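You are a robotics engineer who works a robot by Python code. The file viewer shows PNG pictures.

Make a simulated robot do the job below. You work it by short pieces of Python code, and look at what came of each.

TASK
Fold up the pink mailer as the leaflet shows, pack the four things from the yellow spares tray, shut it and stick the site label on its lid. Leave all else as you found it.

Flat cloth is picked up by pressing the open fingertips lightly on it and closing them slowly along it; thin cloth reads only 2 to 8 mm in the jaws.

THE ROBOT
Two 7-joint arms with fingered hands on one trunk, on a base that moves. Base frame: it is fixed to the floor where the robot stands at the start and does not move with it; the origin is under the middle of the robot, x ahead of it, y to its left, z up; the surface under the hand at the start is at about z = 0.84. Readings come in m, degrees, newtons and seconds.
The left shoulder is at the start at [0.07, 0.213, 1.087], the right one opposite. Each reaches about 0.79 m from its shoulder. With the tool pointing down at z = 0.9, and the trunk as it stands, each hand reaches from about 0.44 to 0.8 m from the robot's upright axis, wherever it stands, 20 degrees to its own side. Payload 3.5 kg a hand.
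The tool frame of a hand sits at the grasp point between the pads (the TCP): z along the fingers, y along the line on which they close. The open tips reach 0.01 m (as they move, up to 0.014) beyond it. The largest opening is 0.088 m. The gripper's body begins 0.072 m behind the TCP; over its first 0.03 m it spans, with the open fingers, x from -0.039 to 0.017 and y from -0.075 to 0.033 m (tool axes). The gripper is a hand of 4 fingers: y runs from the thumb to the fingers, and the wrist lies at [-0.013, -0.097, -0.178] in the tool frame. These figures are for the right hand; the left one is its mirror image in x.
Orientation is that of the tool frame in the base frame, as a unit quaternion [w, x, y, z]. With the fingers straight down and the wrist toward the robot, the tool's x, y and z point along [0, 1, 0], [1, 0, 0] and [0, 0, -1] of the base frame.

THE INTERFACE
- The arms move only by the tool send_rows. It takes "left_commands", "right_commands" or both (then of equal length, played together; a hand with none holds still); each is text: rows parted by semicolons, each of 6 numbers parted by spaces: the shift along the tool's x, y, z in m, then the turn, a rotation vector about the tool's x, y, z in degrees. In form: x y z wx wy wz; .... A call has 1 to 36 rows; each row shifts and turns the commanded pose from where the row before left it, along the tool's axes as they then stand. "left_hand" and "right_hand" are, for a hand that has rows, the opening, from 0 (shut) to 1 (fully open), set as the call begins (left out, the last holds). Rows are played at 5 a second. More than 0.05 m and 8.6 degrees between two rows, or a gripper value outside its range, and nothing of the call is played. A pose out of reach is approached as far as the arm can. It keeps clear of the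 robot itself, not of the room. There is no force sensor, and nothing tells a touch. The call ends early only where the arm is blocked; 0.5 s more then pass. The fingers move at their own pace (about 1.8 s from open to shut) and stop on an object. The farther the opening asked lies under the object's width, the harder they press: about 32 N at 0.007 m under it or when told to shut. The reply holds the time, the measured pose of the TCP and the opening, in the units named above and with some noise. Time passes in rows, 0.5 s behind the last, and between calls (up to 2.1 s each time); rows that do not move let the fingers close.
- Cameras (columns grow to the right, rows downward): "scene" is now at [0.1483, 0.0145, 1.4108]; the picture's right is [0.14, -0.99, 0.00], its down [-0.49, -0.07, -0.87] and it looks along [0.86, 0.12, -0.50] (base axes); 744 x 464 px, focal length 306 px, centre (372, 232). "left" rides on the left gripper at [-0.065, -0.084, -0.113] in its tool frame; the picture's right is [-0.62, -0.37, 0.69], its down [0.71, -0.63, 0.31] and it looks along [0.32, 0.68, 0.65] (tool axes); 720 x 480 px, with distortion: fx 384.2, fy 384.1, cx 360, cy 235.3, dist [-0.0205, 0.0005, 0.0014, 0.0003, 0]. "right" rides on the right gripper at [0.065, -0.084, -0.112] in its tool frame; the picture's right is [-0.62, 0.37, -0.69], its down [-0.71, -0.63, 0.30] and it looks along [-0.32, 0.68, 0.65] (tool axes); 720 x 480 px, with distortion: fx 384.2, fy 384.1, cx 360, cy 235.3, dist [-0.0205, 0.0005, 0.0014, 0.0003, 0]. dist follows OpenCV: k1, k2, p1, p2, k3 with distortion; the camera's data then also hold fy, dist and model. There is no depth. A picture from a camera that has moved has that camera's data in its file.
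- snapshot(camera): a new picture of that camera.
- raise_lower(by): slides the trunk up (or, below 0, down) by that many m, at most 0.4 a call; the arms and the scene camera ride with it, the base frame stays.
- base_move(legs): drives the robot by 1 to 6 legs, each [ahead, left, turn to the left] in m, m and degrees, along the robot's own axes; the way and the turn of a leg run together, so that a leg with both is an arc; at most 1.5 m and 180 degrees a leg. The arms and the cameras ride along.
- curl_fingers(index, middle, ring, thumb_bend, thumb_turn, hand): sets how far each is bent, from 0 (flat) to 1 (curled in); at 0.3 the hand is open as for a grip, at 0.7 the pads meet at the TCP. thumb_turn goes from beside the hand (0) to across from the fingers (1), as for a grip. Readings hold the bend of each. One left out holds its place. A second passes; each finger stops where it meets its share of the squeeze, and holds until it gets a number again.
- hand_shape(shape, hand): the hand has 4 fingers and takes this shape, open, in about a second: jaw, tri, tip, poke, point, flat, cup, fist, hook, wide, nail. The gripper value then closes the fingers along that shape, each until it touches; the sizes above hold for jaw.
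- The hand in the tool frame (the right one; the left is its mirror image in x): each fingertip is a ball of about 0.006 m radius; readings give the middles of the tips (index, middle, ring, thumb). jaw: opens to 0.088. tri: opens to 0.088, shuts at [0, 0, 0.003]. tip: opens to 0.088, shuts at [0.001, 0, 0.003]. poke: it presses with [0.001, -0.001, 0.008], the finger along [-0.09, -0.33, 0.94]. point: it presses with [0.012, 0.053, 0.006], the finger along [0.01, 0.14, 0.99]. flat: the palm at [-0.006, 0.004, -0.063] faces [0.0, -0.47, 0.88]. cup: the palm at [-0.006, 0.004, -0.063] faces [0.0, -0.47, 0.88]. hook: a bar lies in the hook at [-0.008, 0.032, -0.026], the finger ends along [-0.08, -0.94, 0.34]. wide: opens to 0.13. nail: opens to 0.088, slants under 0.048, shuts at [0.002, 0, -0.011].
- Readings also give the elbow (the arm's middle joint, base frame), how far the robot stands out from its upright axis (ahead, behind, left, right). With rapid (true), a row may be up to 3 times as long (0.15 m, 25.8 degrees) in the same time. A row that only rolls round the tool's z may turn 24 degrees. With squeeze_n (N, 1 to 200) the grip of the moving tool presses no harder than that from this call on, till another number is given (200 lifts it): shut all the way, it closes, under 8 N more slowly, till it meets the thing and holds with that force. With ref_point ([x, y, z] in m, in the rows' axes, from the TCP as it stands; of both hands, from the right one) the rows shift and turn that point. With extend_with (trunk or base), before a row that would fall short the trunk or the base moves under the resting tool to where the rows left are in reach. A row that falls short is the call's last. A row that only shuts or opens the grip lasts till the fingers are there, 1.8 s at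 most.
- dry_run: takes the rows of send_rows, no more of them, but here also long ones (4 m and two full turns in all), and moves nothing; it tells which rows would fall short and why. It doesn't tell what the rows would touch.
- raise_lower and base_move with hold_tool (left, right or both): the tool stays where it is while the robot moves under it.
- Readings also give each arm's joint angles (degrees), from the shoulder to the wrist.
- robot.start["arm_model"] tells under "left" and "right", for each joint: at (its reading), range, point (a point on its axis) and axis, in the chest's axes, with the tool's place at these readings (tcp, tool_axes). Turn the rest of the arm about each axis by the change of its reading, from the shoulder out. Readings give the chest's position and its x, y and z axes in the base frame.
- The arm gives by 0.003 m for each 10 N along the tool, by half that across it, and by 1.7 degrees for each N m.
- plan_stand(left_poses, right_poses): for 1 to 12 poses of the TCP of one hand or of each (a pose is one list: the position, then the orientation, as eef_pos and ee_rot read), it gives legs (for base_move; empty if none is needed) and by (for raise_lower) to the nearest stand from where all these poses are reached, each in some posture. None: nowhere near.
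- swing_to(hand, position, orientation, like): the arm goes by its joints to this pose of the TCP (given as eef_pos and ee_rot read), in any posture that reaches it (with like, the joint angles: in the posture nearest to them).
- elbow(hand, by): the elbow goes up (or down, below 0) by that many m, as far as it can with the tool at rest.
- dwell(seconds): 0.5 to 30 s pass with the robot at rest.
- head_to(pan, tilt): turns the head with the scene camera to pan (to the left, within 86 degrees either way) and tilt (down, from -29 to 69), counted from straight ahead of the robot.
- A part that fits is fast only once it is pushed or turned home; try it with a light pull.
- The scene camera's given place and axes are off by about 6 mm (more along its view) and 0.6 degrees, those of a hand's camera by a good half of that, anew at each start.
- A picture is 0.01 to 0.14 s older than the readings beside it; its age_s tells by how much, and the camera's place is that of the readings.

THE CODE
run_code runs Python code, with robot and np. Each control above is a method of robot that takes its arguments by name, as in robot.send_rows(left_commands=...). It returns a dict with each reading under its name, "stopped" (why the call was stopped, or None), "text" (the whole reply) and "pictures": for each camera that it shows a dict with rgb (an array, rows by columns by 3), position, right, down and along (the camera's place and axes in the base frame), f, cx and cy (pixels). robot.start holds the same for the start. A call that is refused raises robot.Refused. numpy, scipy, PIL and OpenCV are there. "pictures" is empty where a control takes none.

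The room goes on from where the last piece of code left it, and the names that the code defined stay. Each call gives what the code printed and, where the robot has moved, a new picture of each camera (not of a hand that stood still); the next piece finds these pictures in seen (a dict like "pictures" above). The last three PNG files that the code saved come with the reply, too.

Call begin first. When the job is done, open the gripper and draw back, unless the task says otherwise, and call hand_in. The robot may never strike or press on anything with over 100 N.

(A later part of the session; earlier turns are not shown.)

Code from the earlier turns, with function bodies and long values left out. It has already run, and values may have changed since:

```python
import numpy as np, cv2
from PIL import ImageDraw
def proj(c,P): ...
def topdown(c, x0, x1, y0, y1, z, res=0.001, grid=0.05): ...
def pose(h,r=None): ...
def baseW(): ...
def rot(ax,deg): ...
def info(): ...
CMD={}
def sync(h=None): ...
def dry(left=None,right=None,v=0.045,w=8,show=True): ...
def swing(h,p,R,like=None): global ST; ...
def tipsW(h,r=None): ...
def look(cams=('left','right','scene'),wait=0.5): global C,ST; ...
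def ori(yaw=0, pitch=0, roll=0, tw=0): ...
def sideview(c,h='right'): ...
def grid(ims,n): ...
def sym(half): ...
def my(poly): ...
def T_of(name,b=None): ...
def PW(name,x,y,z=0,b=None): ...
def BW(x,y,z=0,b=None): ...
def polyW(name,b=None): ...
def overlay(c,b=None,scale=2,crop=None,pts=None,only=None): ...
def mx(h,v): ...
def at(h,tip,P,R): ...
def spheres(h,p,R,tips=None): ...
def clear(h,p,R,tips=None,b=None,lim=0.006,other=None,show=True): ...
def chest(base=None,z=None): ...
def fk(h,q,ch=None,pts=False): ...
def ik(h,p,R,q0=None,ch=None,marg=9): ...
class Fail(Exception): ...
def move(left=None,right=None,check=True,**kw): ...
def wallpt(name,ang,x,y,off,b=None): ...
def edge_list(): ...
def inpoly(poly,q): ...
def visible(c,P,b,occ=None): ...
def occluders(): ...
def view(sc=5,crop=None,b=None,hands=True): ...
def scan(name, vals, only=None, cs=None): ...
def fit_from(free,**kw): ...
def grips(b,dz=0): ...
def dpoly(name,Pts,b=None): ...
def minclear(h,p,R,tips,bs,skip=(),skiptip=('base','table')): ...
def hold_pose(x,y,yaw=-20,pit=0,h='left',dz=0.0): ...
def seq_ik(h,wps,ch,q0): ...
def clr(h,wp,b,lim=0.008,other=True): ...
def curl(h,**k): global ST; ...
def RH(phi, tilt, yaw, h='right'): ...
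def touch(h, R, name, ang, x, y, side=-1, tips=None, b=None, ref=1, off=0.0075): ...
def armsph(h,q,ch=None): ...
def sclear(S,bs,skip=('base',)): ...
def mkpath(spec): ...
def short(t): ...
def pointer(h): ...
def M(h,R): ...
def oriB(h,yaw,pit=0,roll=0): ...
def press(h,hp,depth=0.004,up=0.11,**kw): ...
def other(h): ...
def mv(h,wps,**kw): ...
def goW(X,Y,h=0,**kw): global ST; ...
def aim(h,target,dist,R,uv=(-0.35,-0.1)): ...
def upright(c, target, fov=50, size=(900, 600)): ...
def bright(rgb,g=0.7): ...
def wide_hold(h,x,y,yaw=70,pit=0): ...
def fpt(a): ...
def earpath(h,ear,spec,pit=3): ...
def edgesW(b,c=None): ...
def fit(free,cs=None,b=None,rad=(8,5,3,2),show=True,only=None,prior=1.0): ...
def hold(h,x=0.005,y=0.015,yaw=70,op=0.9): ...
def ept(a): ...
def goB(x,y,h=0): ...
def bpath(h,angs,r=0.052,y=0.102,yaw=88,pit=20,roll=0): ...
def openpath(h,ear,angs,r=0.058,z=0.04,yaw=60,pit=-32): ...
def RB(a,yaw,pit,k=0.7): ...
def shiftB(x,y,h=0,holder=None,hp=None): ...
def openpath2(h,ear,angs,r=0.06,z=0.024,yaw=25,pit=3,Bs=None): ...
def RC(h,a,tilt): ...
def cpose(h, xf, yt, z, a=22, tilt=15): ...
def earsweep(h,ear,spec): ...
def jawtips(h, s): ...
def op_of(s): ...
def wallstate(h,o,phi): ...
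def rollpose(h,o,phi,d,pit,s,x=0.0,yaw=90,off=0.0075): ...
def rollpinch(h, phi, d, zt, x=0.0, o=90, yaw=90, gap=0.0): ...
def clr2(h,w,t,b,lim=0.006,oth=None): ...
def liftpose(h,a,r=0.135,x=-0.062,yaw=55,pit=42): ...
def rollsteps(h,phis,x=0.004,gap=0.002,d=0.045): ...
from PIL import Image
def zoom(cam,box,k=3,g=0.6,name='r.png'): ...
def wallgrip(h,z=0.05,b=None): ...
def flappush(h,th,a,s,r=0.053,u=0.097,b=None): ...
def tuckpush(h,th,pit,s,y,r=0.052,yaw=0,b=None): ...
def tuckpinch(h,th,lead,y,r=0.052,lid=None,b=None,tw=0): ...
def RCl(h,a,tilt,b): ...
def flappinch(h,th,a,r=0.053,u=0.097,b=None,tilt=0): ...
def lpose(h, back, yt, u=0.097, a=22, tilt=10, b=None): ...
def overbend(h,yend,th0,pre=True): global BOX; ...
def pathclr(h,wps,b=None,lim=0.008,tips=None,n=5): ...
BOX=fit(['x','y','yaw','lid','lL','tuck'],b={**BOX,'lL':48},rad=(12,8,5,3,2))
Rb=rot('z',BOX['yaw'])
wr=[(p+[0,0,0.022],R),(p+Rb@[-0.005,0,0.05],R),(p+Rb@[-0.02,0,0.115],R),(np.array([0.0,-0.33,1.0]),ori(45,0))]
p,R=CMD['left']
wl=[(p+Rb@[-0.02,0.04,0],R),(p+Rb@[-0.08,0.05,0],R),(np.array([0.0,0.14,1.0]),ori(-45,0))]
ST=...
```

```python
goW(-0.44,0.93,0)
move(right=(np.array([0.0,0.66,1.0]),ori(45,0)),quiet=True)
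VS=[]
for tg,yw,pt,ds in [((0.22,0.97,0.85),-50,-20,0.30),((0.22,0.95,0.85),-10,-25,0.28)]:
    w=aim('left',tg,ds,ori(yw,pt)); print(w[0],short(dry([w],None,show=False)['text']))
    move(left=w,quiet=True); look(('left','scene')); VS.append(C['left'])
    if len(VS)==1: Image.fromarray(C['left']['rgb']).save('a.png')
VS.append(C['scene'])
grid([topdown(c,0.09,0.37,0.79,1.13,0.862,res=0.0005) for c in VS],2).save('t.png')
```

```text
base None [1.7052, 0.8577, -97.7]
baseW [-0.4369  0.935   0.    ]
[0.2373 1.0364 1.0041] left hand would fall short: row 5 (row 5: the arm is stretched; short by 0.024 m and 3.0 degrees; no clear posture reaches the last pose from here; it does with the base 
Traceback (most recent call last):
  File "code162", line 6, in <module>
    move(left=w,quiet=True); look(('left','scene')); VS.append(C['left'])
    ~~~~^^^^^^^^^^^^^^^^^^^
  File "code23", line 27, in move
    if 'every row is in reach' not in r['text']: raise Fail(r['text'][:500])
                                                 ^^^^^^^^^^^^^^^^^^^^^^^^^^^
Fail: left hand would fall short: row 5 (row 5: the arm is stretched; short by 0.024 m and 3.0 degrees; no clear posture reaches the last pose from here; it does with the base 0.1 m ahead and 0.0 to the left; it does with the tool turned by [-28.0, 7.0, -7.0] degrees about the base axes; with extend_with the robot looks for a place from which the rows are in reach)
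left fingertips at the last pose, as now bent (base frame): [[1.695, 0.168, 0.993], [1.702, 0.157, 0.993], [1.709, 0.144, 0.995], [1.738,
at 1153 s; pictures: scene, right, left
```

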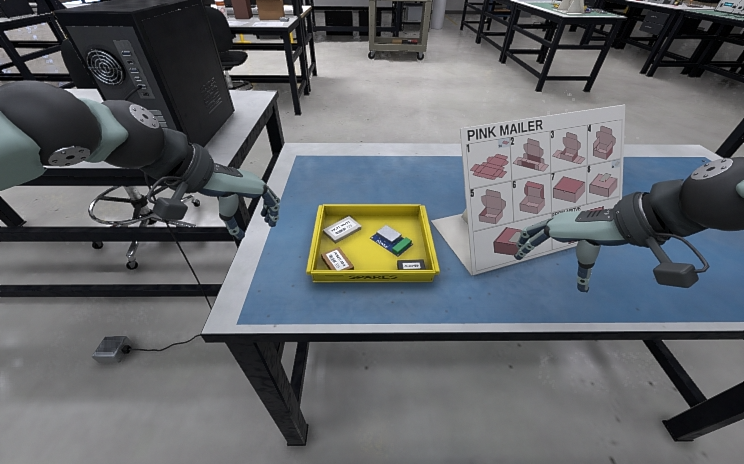

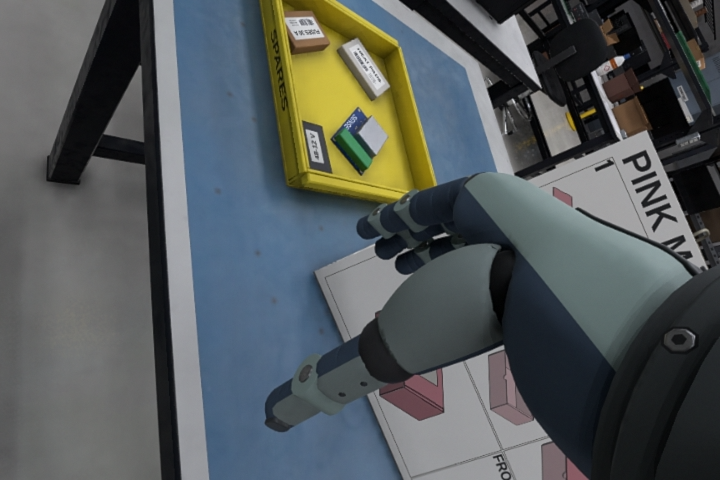

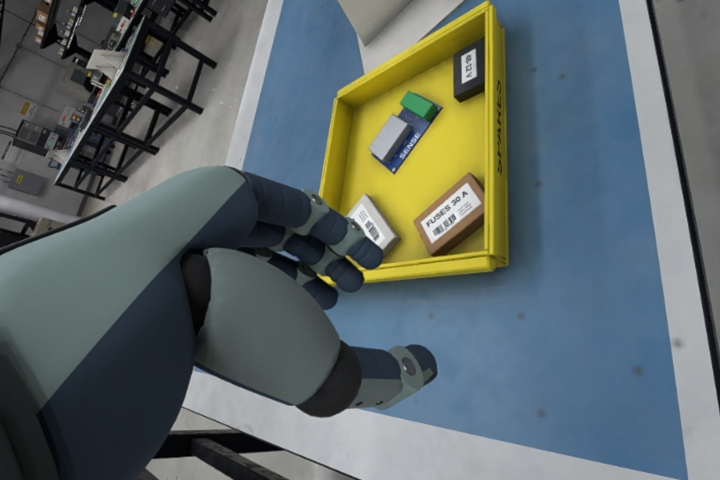

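```python
goW(-0.36,0.93,0)
move(right=(np.array([0.05,0.62,1.0]),ori(45,0)),quiet=True)
VS=[]
for tg,yw,pt,ds in [((0.21,0.98,0.85),-50,-10,0.27),((0.21,0.96,0.85),-10,-15,0.26)]:
    w=aim('left',tg,ds,ori(yw,pt)); print(w[0],short(dry([w],None,show=False)['text']))
    move(left=w,quiet=True); look(('left','scene')); VS.append(C['left'])
    if len(VS)==1: Image.fromarray(C['left']['rgb']).save('a.png'); VS.append(C['scene'])
grid([topdown(c,0.09,0.37,0.79,1.13,0.862,res=0.0005) for c in VS],2).save('t.png')
```

```text
base None [1.687, 0.7857, -97.7]
baseW [-0.3631  0.9267  0.    ]
[0.2194 1.0572 0.9677] every row is in reach
[0.1814 1.023  0.9626] every row is in reach
at 1161 s; pictures: scene, right, left, a.png, t.png
```

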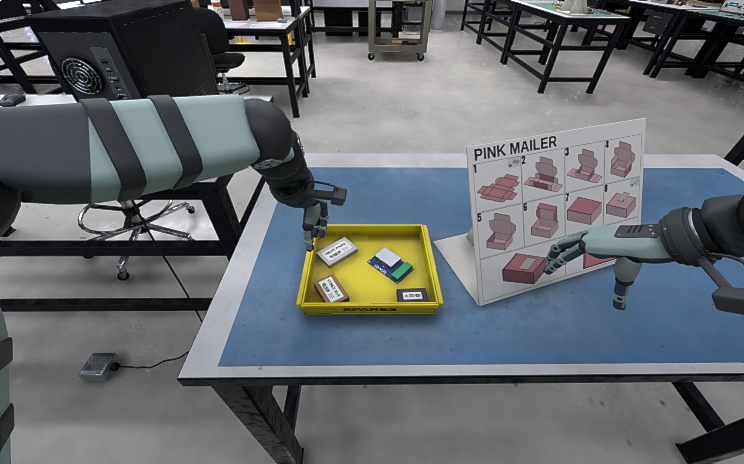

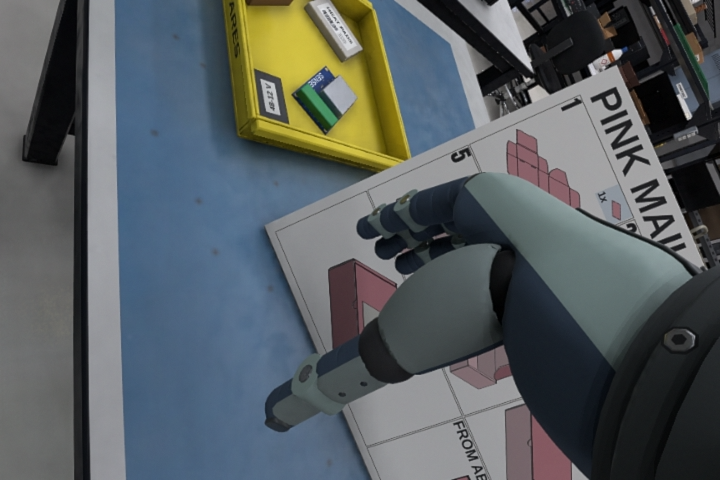

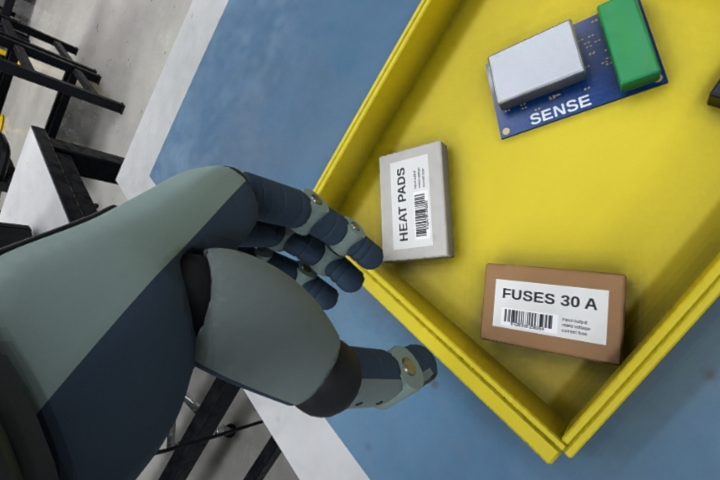

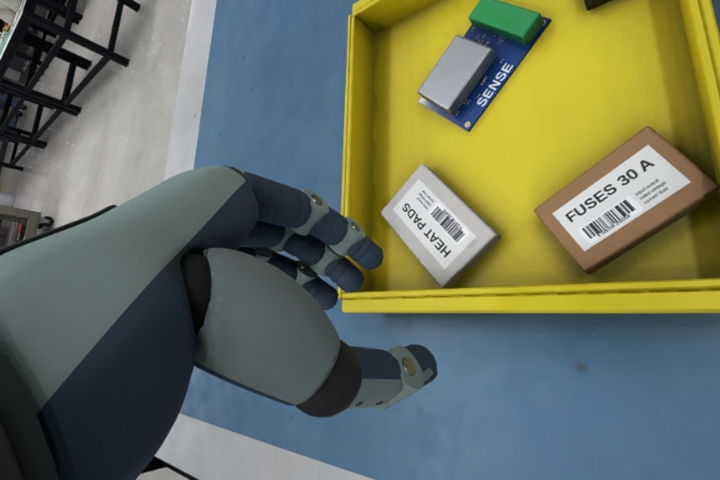

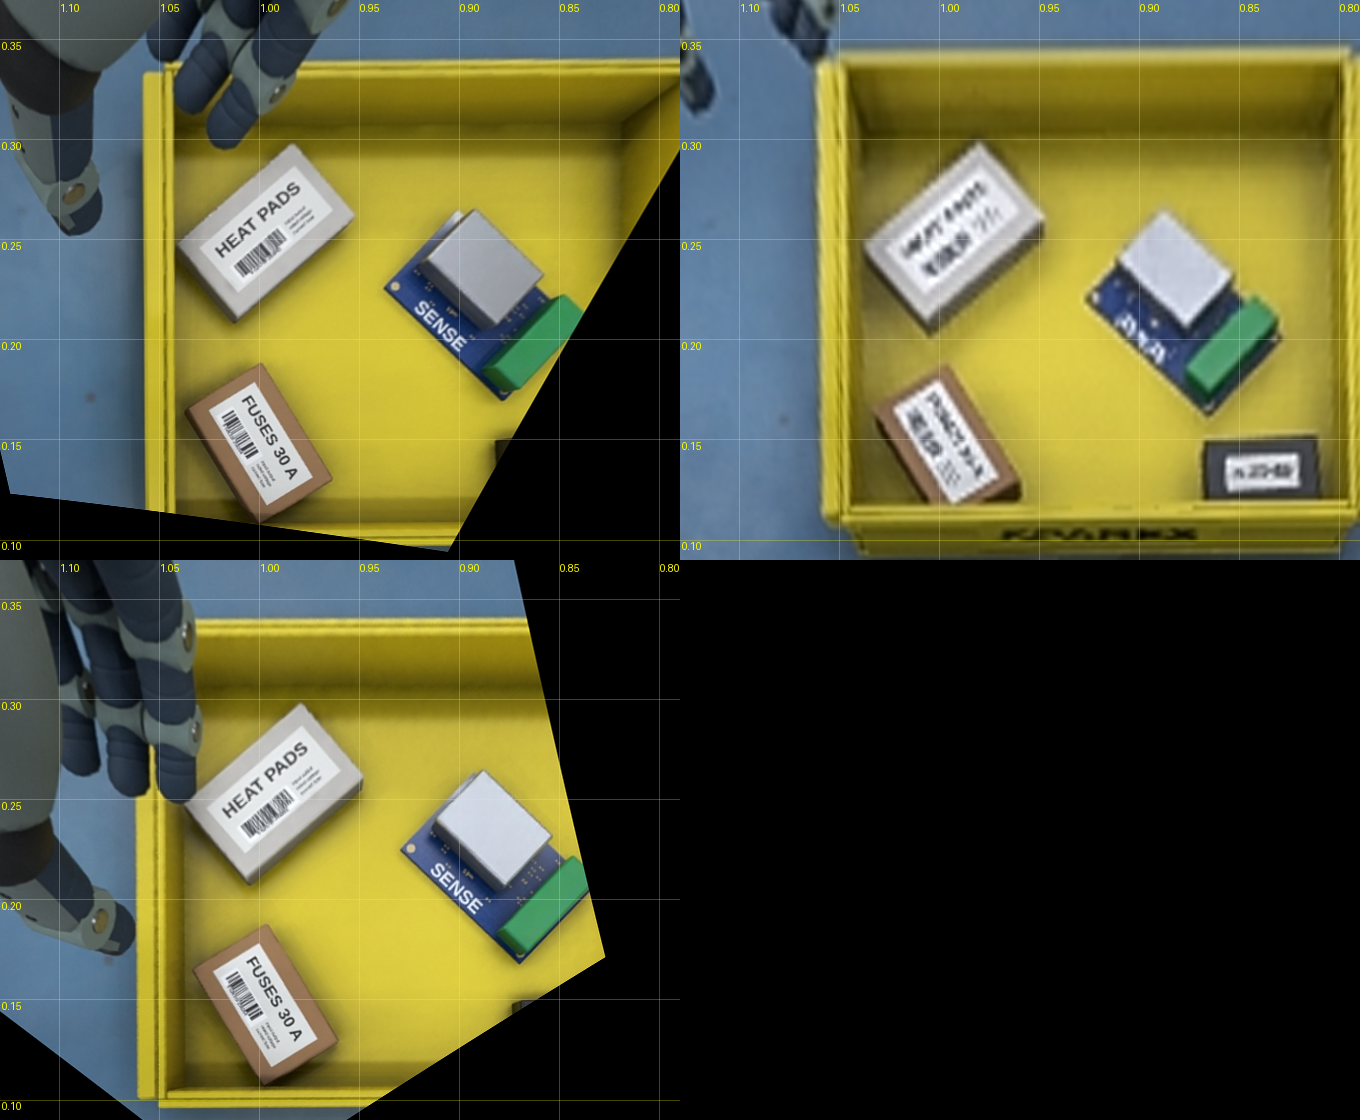

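```python
for tg,yw,pt,ds in [((0.17,0.87,0.85),-10,-15,0.25),((0.17,0.87,0.85),-50,-15,0.26)]:
    w=aim('left',tg,ds,ori(yw,pt),uv=(-0.35,0.1)); print(w[0],short(dry([w],None,show=False)['text']))
    move(left=w,quiet=True); look(('left',)); VS.append(C['left'])
print([c['position'] for c in VS])
grid([topdown(c,0.09,0.28,0.785,0.955,0.856,res=0.00025,grid=0.02) for c in (VS[3],VS[4])],2).save('t.png')
grid([topdown(c,0.09,0.315,0.93,1.07,0.856,res=0.00025,grid=0.02) for c in (VS[0],VS[2])],2).save('u.png')
```

```text
[0.1712 0.894  0.9595] every row is in reach
[0.1837 0.8882 0.9691] every row is in reach
[array([0.1323, 1.0654, 1.0901]), array([-0.2201,  0.921 ,  1.3477]), array([0.1206, 0.9687, 1.0915]), array([0.1116, 0.8392, 1.09  ]), array([0.1051, 0.8865, 1.0988])]
at 1165 s; pictures: scene, left, t.png, u.png
```

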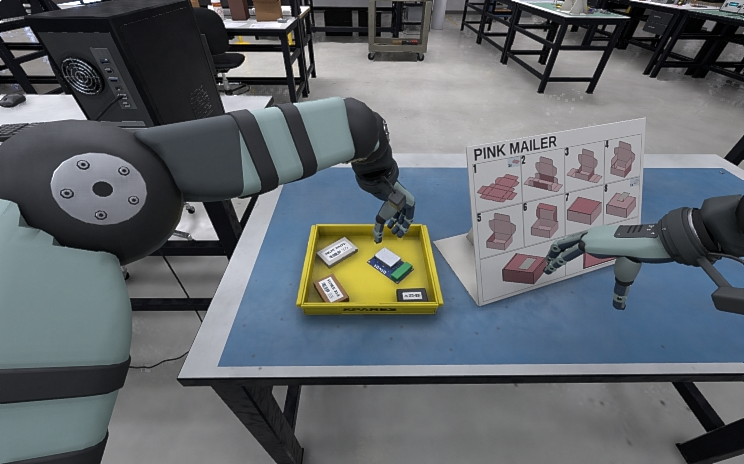

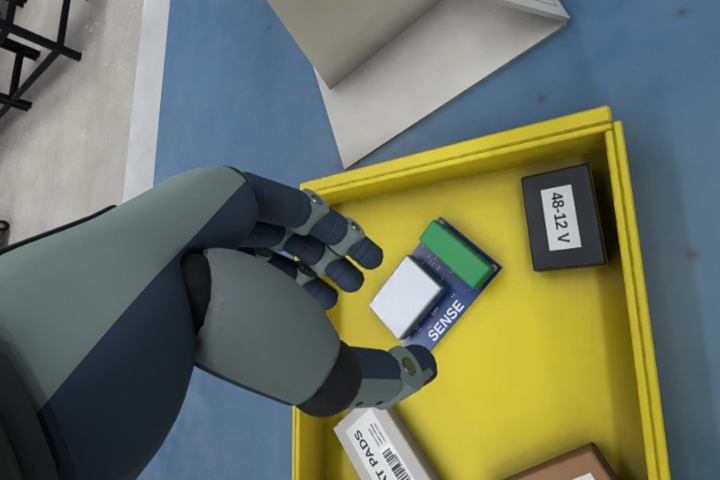

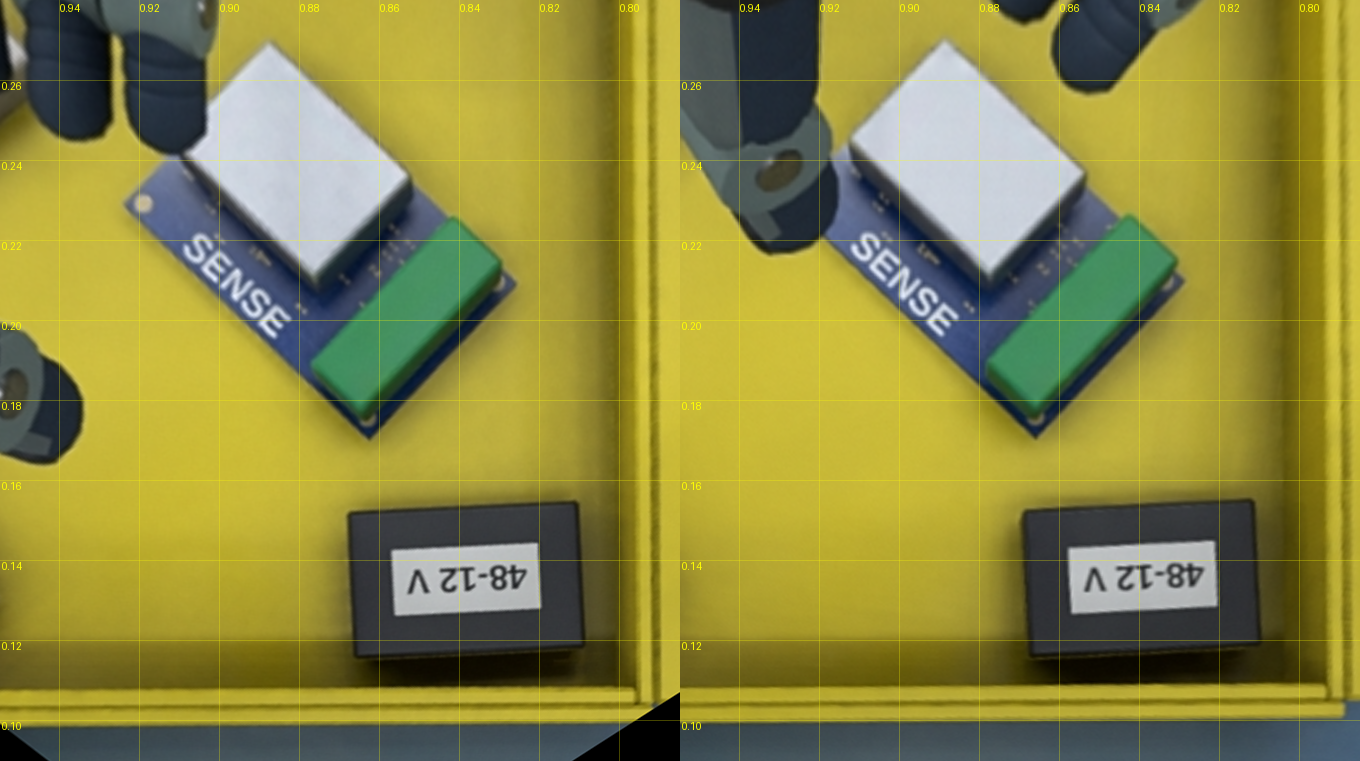

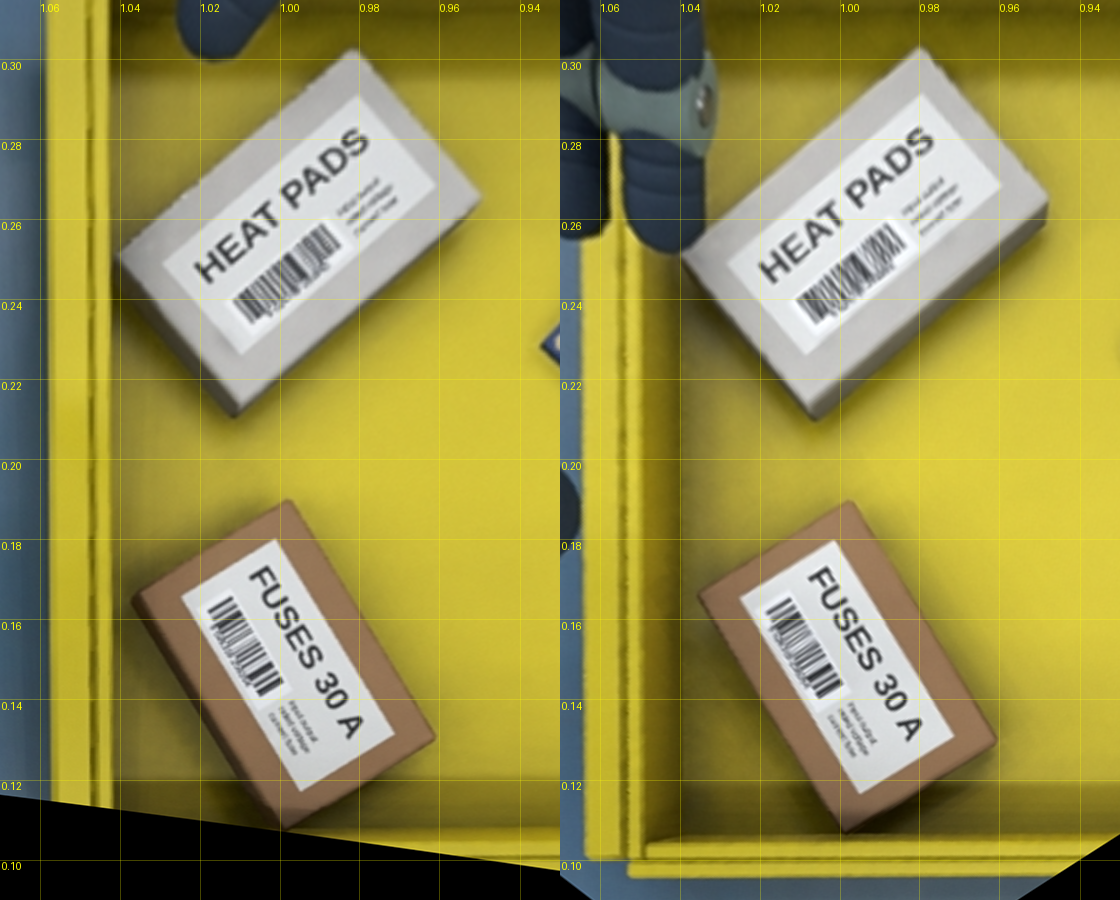

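```python
def servo(h,w,n=2,**kw):
    # move, then take out the arm's steady error
    mv(h,[w],quiet=True,**kw); c=np.array(w[0])
    for i in range(n):
        e=pose(h)[0]-w[0]
        if np.linalg.norm(e)<0.0008: break
        c=c-e; mv(h,[(c,w[1])],quiet=True,v=0.01)
    print(h,'err',((pose(h)[0]-w[0])*1000).round(1))
def mark(c,P,cols=None,name='r.png',k=2):
    im=Image.fromarray(c['rgb']); im=im.resize((im.width*k,im.height*k),Image.LANCZOS); d=ImageDraw.Draw(im)
    for i,u in enumerate(proj(c,np.array(P))): 
        x,y=(u+0.5)*k; d.ellipse([x-4,y-4,x+4,y+4],outline=(cols[i] if cols else 'red'),width=2)
    if name: im.save(name)
    return im
def rect(c,ang,L,W,z):
    a=rot('z',ang); return [np.array([c[0],c[1],z])+a@[sx*L/2,sy*W/2,0] for sx,sy in[(1,1),(1,-1),(-1,-1),(-1,1)]]
R=ori(-44.2,0); gP=(np.array([0.2395,0.883,0.8585])-R[:,0]*0.008,R)
print(short(dry([(gP[0]+[0,0,0.05],R),gP],None,show=False)['text']))
move(left=(gP[0]+[0,0,0.06],R),lh=op_of(0.060),quiet=True)
servo('left',(gP[0]+[0,0,0.025],R))
look(('left','scene')); T=tipsW('left'); print(T)
mark(C['left'],rect((0.2395,0.883),45.8,0.0495,0.034,0.8575)+list(T)+[[t[0],t[1],0.8555] for t in T],['red']*4+['lime']*4+['cyan']*4)
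```

```text
every row is in reach
left err [ 0.2 -0.5 -0.3]
[[0.2524 0.852  0.8803]
 [0.2617 0.8626 0.8808]
 [0.2715 0.8721 0.8829]
 [0.2128 0.8986 0.8799]]
at 1167 s; pictures: scene, left, r.png
```

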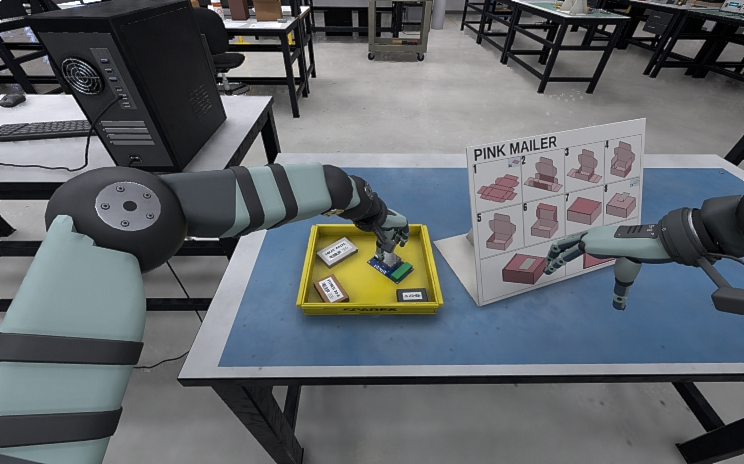

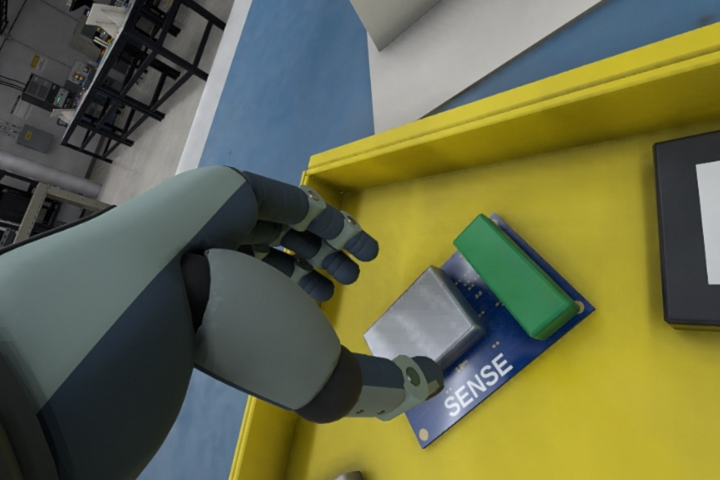

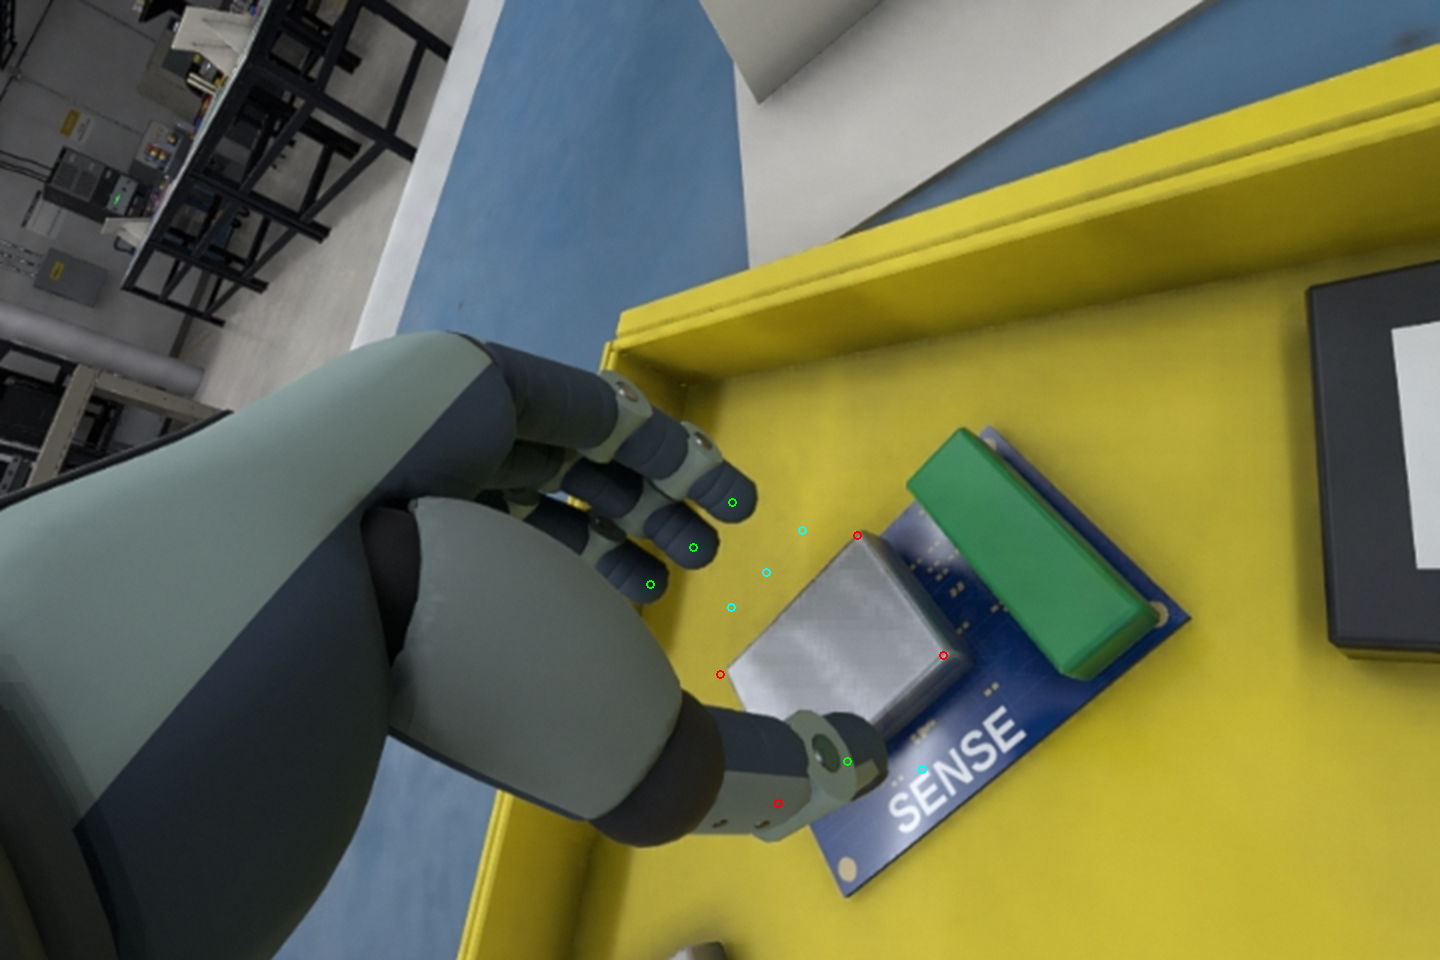

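```python
def touchdown(h,zmin,step=0.0015,thr=0.0012,v=0.008,start=None):
    p,R=CMD[h]; off=p[2]-pose(h)[0][2]
    if start is not None:
        mv(h,[(np.array([p[0],p[1],start+off]),R)],v=v,quiet=True)
    log=[]; z0=pose(h)[0][2]; c0=CMD[h][0][2]
    while pose(h)[0][2]>zmin:
        mv(h,[(CMD[h][0]-[0,0,step],R)],quiet=True,check=False); z=pose(h)[0][2]; lag=(c0-CMD[h][0][2])-(z0-z); log.append((round(z,4),round(lag*1000,1)))
        if lag>thr*2: break
    print(log)
touchdown('left',0.853,start=0.861)
print(tipsW('left')); look(('left',)); zoom('left',(280,180,620,440),k=3,g=0.9)
```

```text
[(np.float64(0.8601), np.float64(1.1)), (np.float64(0.8585), np.float64(1.0)), (np.float64(0.8566), np.float64(0.6)), (np.float64(0.8556), np.float64(1.1)), (np.float64(0.8549), np.float64(1.9)), (np.float64(0.8548), np.float64(3.3))]
[[0.2521 0.8524 0.8518]
 [0.2614 0.863  0.8523]
 [0.2712 0.8725 0.8544]
 [0.2119 0.8991 0.852 ]]
at 1172 s; pictures: scene, left, r.png
```

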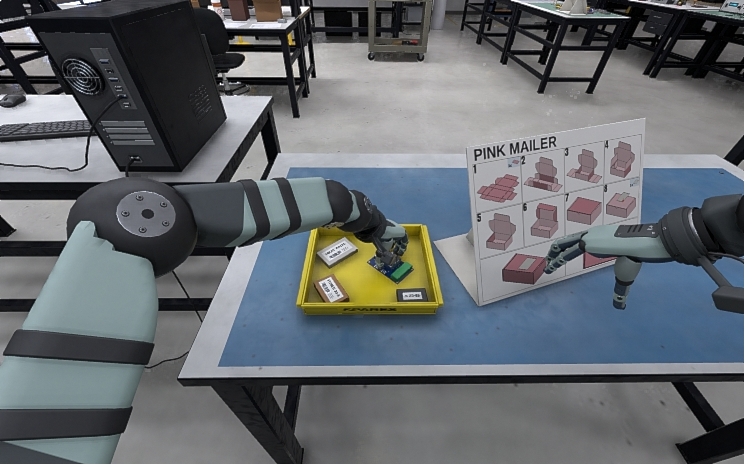

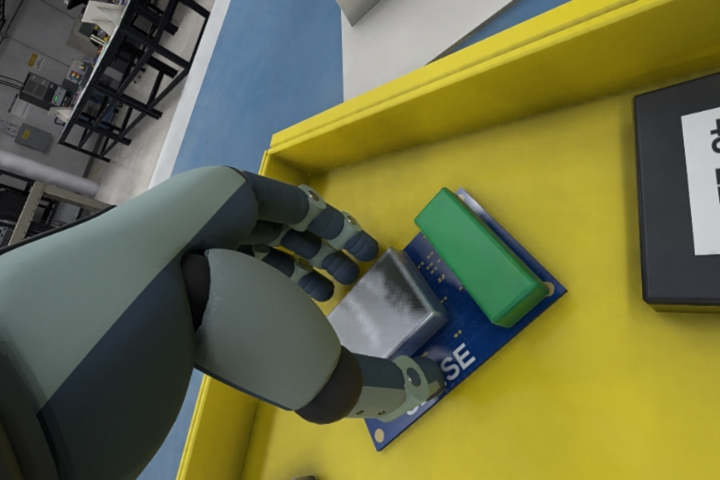

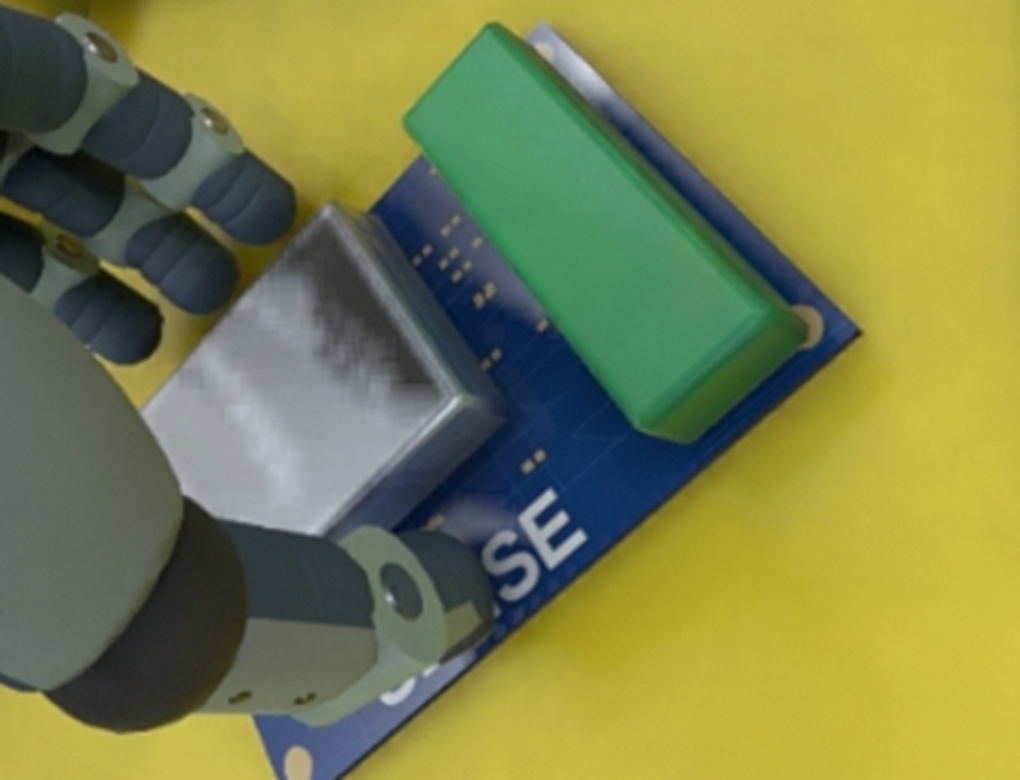

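```python
p,R=CMD['left']; mv('left',[(p+[0,0,0.0045],R)],quiet=True,v=0.005); print(pose('left')[0])
mv('left',[(CMD['left'][0],R)],lh=0.0,squeeze_n=12,hold=5,quiet=True); print(ST['left_opening'],ST['left_fingertips'])
GP=pose('left')
mv('left',[(CMD['left'][0]+[0,0,0.02],R)],v=0.005,quiet=True); print(ST['left_opening'])
look(('left','scene')); zoom('left',(280,180,620,440),k=3,g=0.9)
```

```text
[0.2345 0.8774 0.8583]
0.0304 [[-0.005, 0.0208, 0.0034], [0.0096, 0.0203, 0.0032], [0.0233, 0.0199, -0.0002], [0.0006, -0.0226, 0.0018]]
0.0308
at 1178 s; pictures: scene, left, r.png
```

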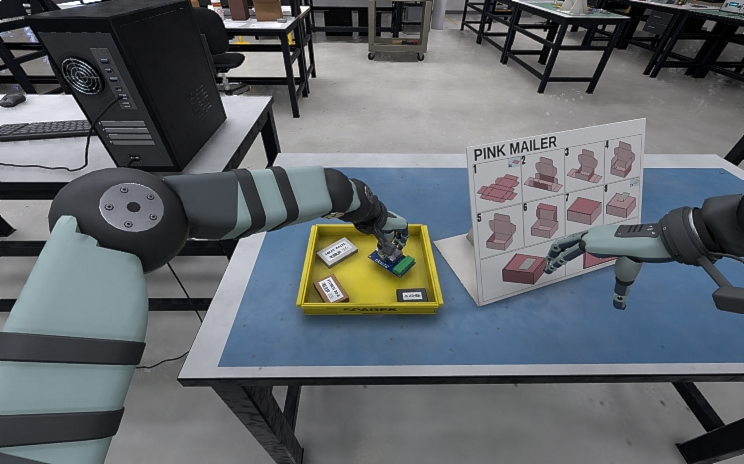

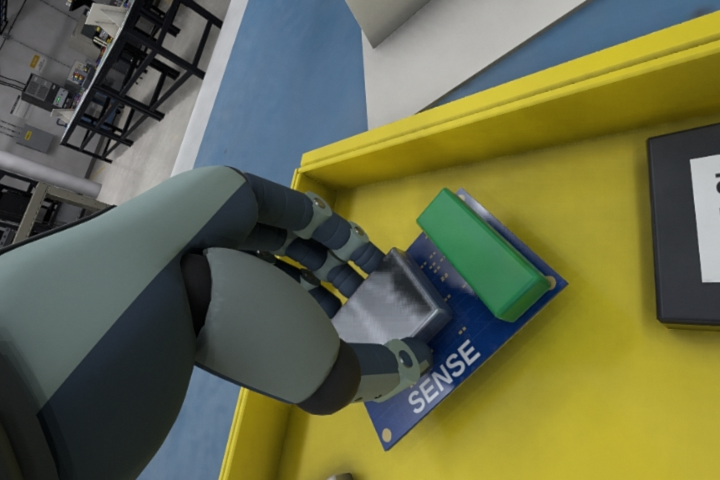

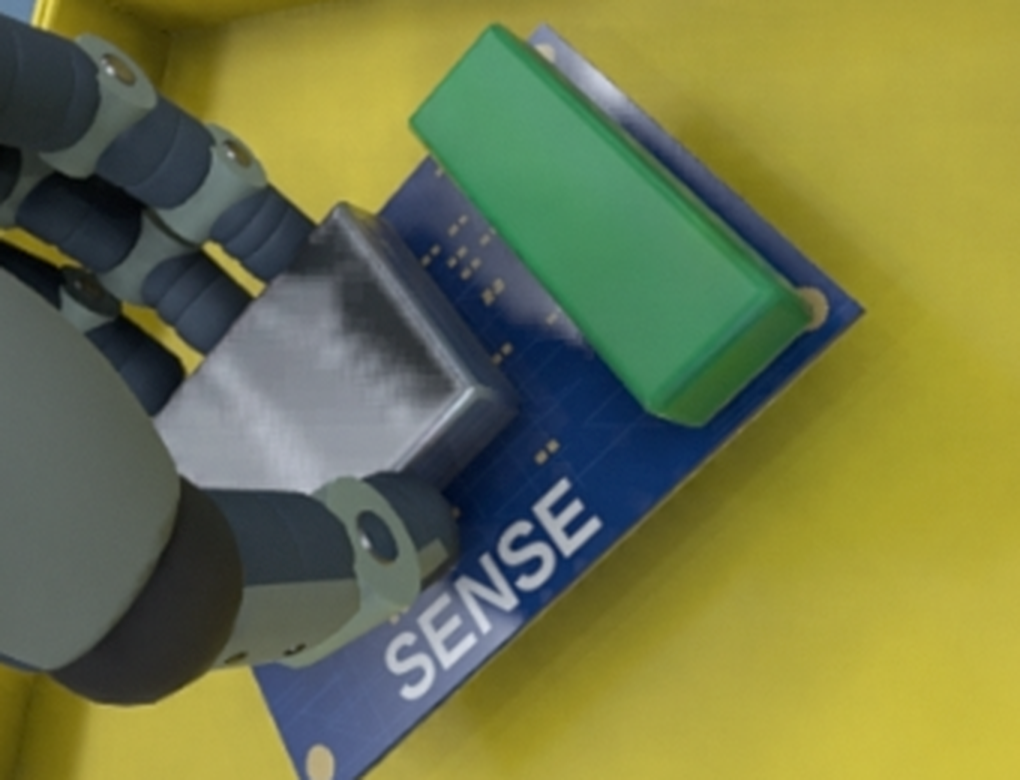

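```python
p,R=CMD['left']
mv('left',[(p+[0,0,0.07],R),(np.array([0.09,1.17,0.97]),R)],v=0.02,quiet=True); print(ST['left_opening'])
R=ori(40.3,0); cH=np.array([0.258,0.996,0.8555]); gH=(cH+R[:,0]*0.007,R)
wr=[(np.array([0.05,0.80,1.0]),R),(gH[0]+[0,0,0.07],R)]
print(short(dry(None,wr+[gH],show=False)['text']))
move(right=wr,rh=op_of(0.049+0.012+0.012),quiet=True)
servo('right',(gH[0]+[0,0,0.03],R))
look(); T=tipsW('right'); print(T); info()
mark(C['right'],rect(cH,-49.7,0.079,0.049,0.856)+list(T)+[[t[0],t[1],0.852] for t in T],['red']*4+['lime']*4+['cyan']*4)
```

```text
0.0305
every row is in reach
right err [-0.5  0.2 -0.2]
[[0.2778 1.0287 0.8815]
 [0.2864 1.0184 0.8821]
 [0.2951 1.0076 0.8852]
 [0.2249 0.9779 0.8831]]
t 1189.4 base [-0.3631  0.9267  0.    ] chest z 1.0459 stopped None
left [0.09   1.1688 0.9711] x [ 0.7   0.72 -0.  ] y [ 0.72 -0.7   0.  ] z [ 0. -0. -1.] open 0.0305 jaw J [159.6, 59.0, 35.6, 116.8, 44.6, -25.1, -71.2] elb [-0.21  1.38  1.2 ]
right [0.253  1.0015 0.8853] x [-0.64  0.76  0.  ] y [0.76 0.64 0.  ] z [ 0.  0. -1.] open 0.0593 jaw J [114.7, -1.5, 56.8, 63.5, 35.3, -16.1, -49.6] elb [-0.02  0.75  1.15]
at 1189 s; pictures: scene, right, left, r.png
```

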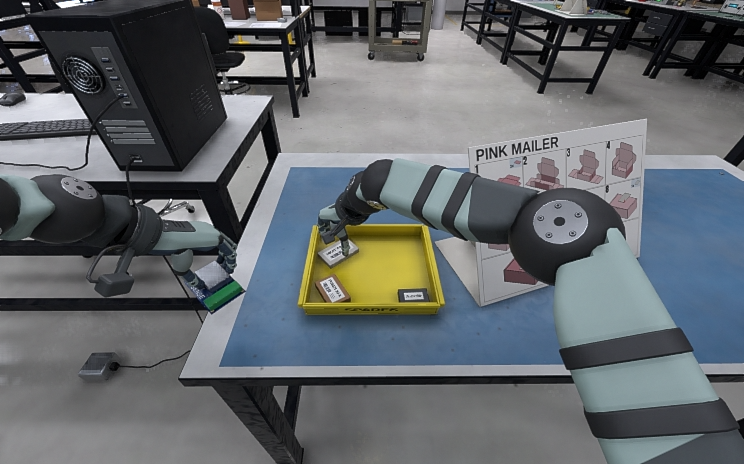

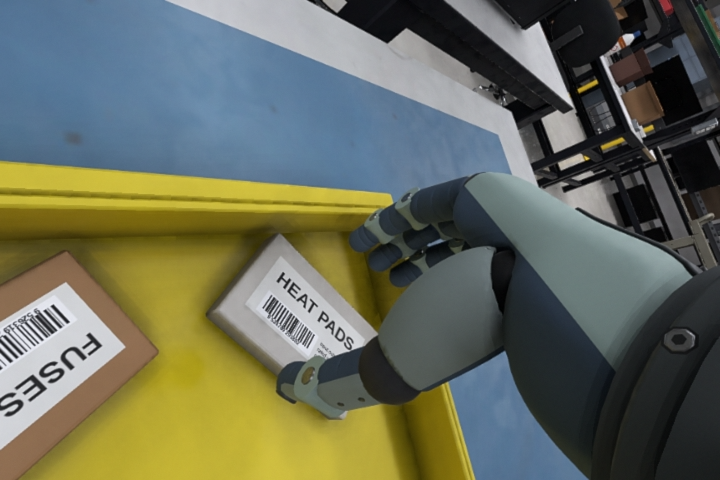

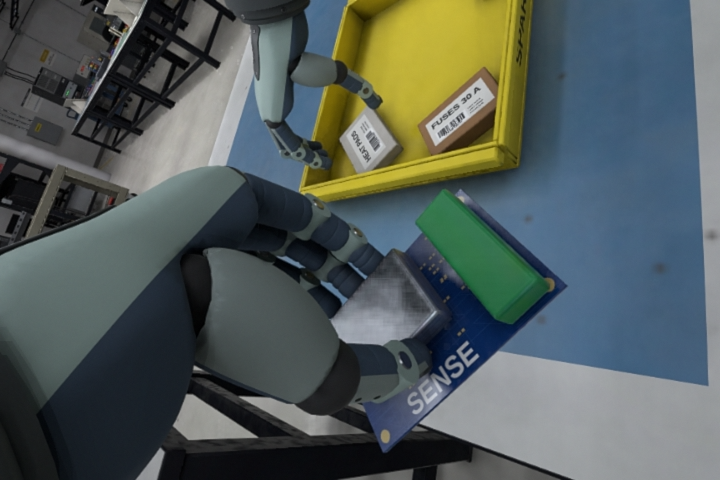

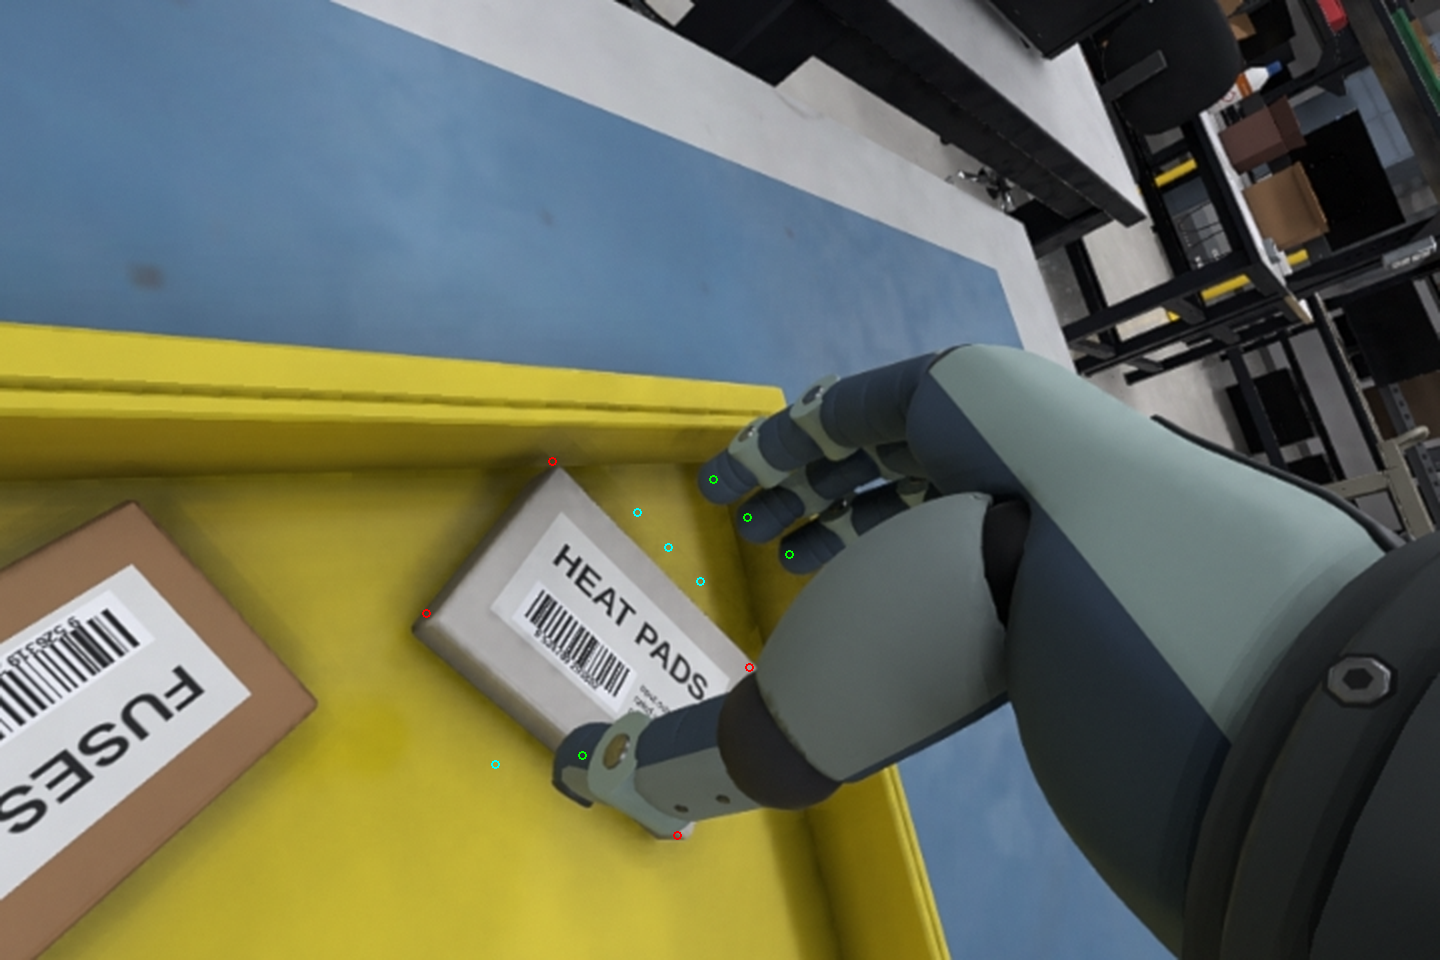

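```python
p,R=CMD['right']; mv('right',[(p-R[:,0]*0.003,R)],quiet=True)
touchdown('right',0.8552,start=0.859,v=0.006)
print(tipsW('right'),pose('right')[0]-CMD['right'][0])
move(right=(CMD['right'][0],R),rh=0.0,squeeze_n=10,hold=5,quiet=True); print(ST['right_opening'],ST['right_fingertips'])
GH=pose('right'); print(GH[0])
move(right=(CMD['right'][0]+[0,0,0.045],R),v=0.006,quiet=True); print(ST['right_opening'],ST['left_opening'])
look()
```

```text
[(np.float64(0.8579), np.float64(-0.1)), (np.float64(0.8544), np.float64(-2.1))]
[[0.2794 1.0249 0.8506]
 [0.288  1.0146 0.8512]
 [0.2967 1.0038 0.8543]
 [0.2266 0.9741 0.8522]] [ 0.0003 -0.0002 -0.0023]
0.0447 [[0.0052, 0.0288, 0.0035], [-0.0094, 0.0289, 0.0033], [-0.0235, 0.0287, 0.0], [0.0013, -0.0288, 0.0034]]
[0.2547 0.9977 0.8545]
0.0447 0.0299
at 1197 s; pictures: scene, right
```

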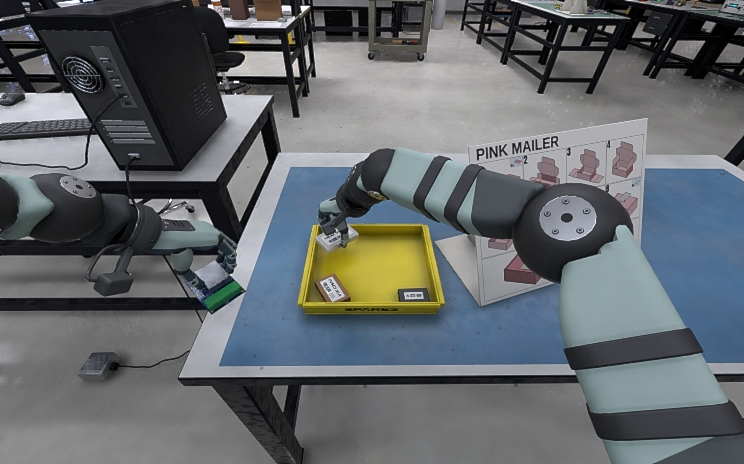

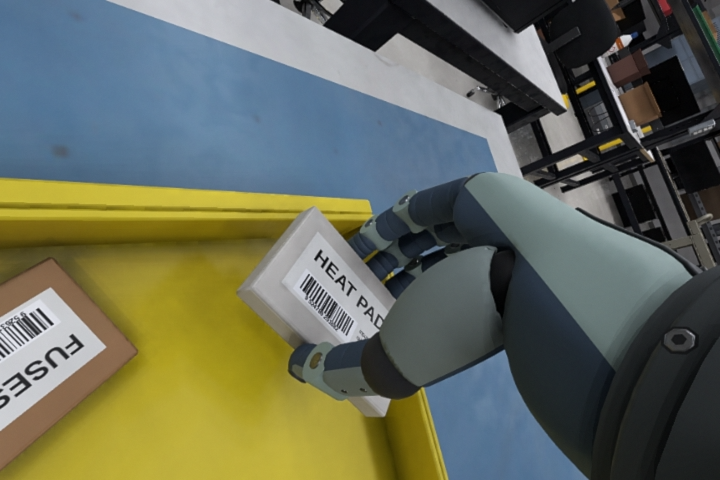

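```python
import inspect
info()
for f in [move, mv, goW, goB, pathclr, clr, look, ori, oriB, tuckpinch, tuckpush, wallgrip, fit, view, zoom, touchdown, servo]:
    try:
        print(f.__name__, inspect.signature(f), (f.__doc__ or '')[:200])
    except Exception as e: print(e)
print(BOX)
C=look()
```

```text
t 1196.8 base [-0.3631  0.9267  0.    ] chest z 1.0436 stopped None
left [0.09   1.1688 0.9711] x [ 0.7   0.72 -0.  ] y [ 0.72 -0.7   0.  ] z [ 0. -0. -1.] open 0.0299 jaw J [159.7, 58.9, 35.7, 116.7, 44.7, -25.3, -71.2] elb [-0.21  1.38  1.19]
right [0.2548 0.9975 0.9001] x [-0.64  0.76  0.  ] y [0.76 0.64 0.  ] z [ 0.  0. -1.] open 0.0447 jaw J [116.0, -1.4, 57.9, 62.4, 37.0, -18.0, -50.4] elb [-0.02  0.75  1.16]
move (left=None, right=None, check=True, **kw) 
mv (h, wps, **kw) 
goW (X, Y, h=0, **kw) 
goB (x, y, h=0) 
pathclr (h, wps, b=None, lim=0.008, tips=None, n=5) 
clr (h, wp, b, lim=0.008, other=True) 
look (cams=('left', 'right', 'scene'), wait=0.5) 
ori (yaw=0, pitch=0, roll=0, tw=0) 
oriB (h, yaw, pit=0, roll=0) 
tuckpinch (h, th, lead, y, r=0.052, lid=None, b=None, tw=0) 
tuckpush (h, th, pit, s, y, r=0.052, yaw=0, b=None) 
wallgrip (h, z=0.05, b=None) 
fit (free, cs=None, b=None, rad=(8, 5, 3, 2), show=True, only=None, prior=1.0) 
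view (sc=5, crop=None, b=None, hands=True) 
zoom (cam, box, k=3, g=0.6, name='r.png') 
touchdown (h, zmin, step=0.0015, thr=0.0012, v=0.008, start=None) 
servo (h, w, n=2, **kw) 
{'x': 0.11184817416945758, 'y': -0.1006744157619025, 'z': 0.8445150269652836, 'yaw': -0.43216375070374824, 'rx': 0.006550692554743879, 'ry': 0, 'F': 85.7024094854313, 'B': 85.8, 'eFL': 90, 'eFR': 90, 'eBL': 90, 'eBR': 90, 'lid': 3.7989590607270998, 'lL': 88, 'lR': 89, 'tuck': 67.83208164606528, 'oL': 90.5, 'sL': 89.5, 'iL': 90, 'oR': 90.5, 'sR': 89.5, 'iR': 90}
at 1197 s; pictures: scene
```

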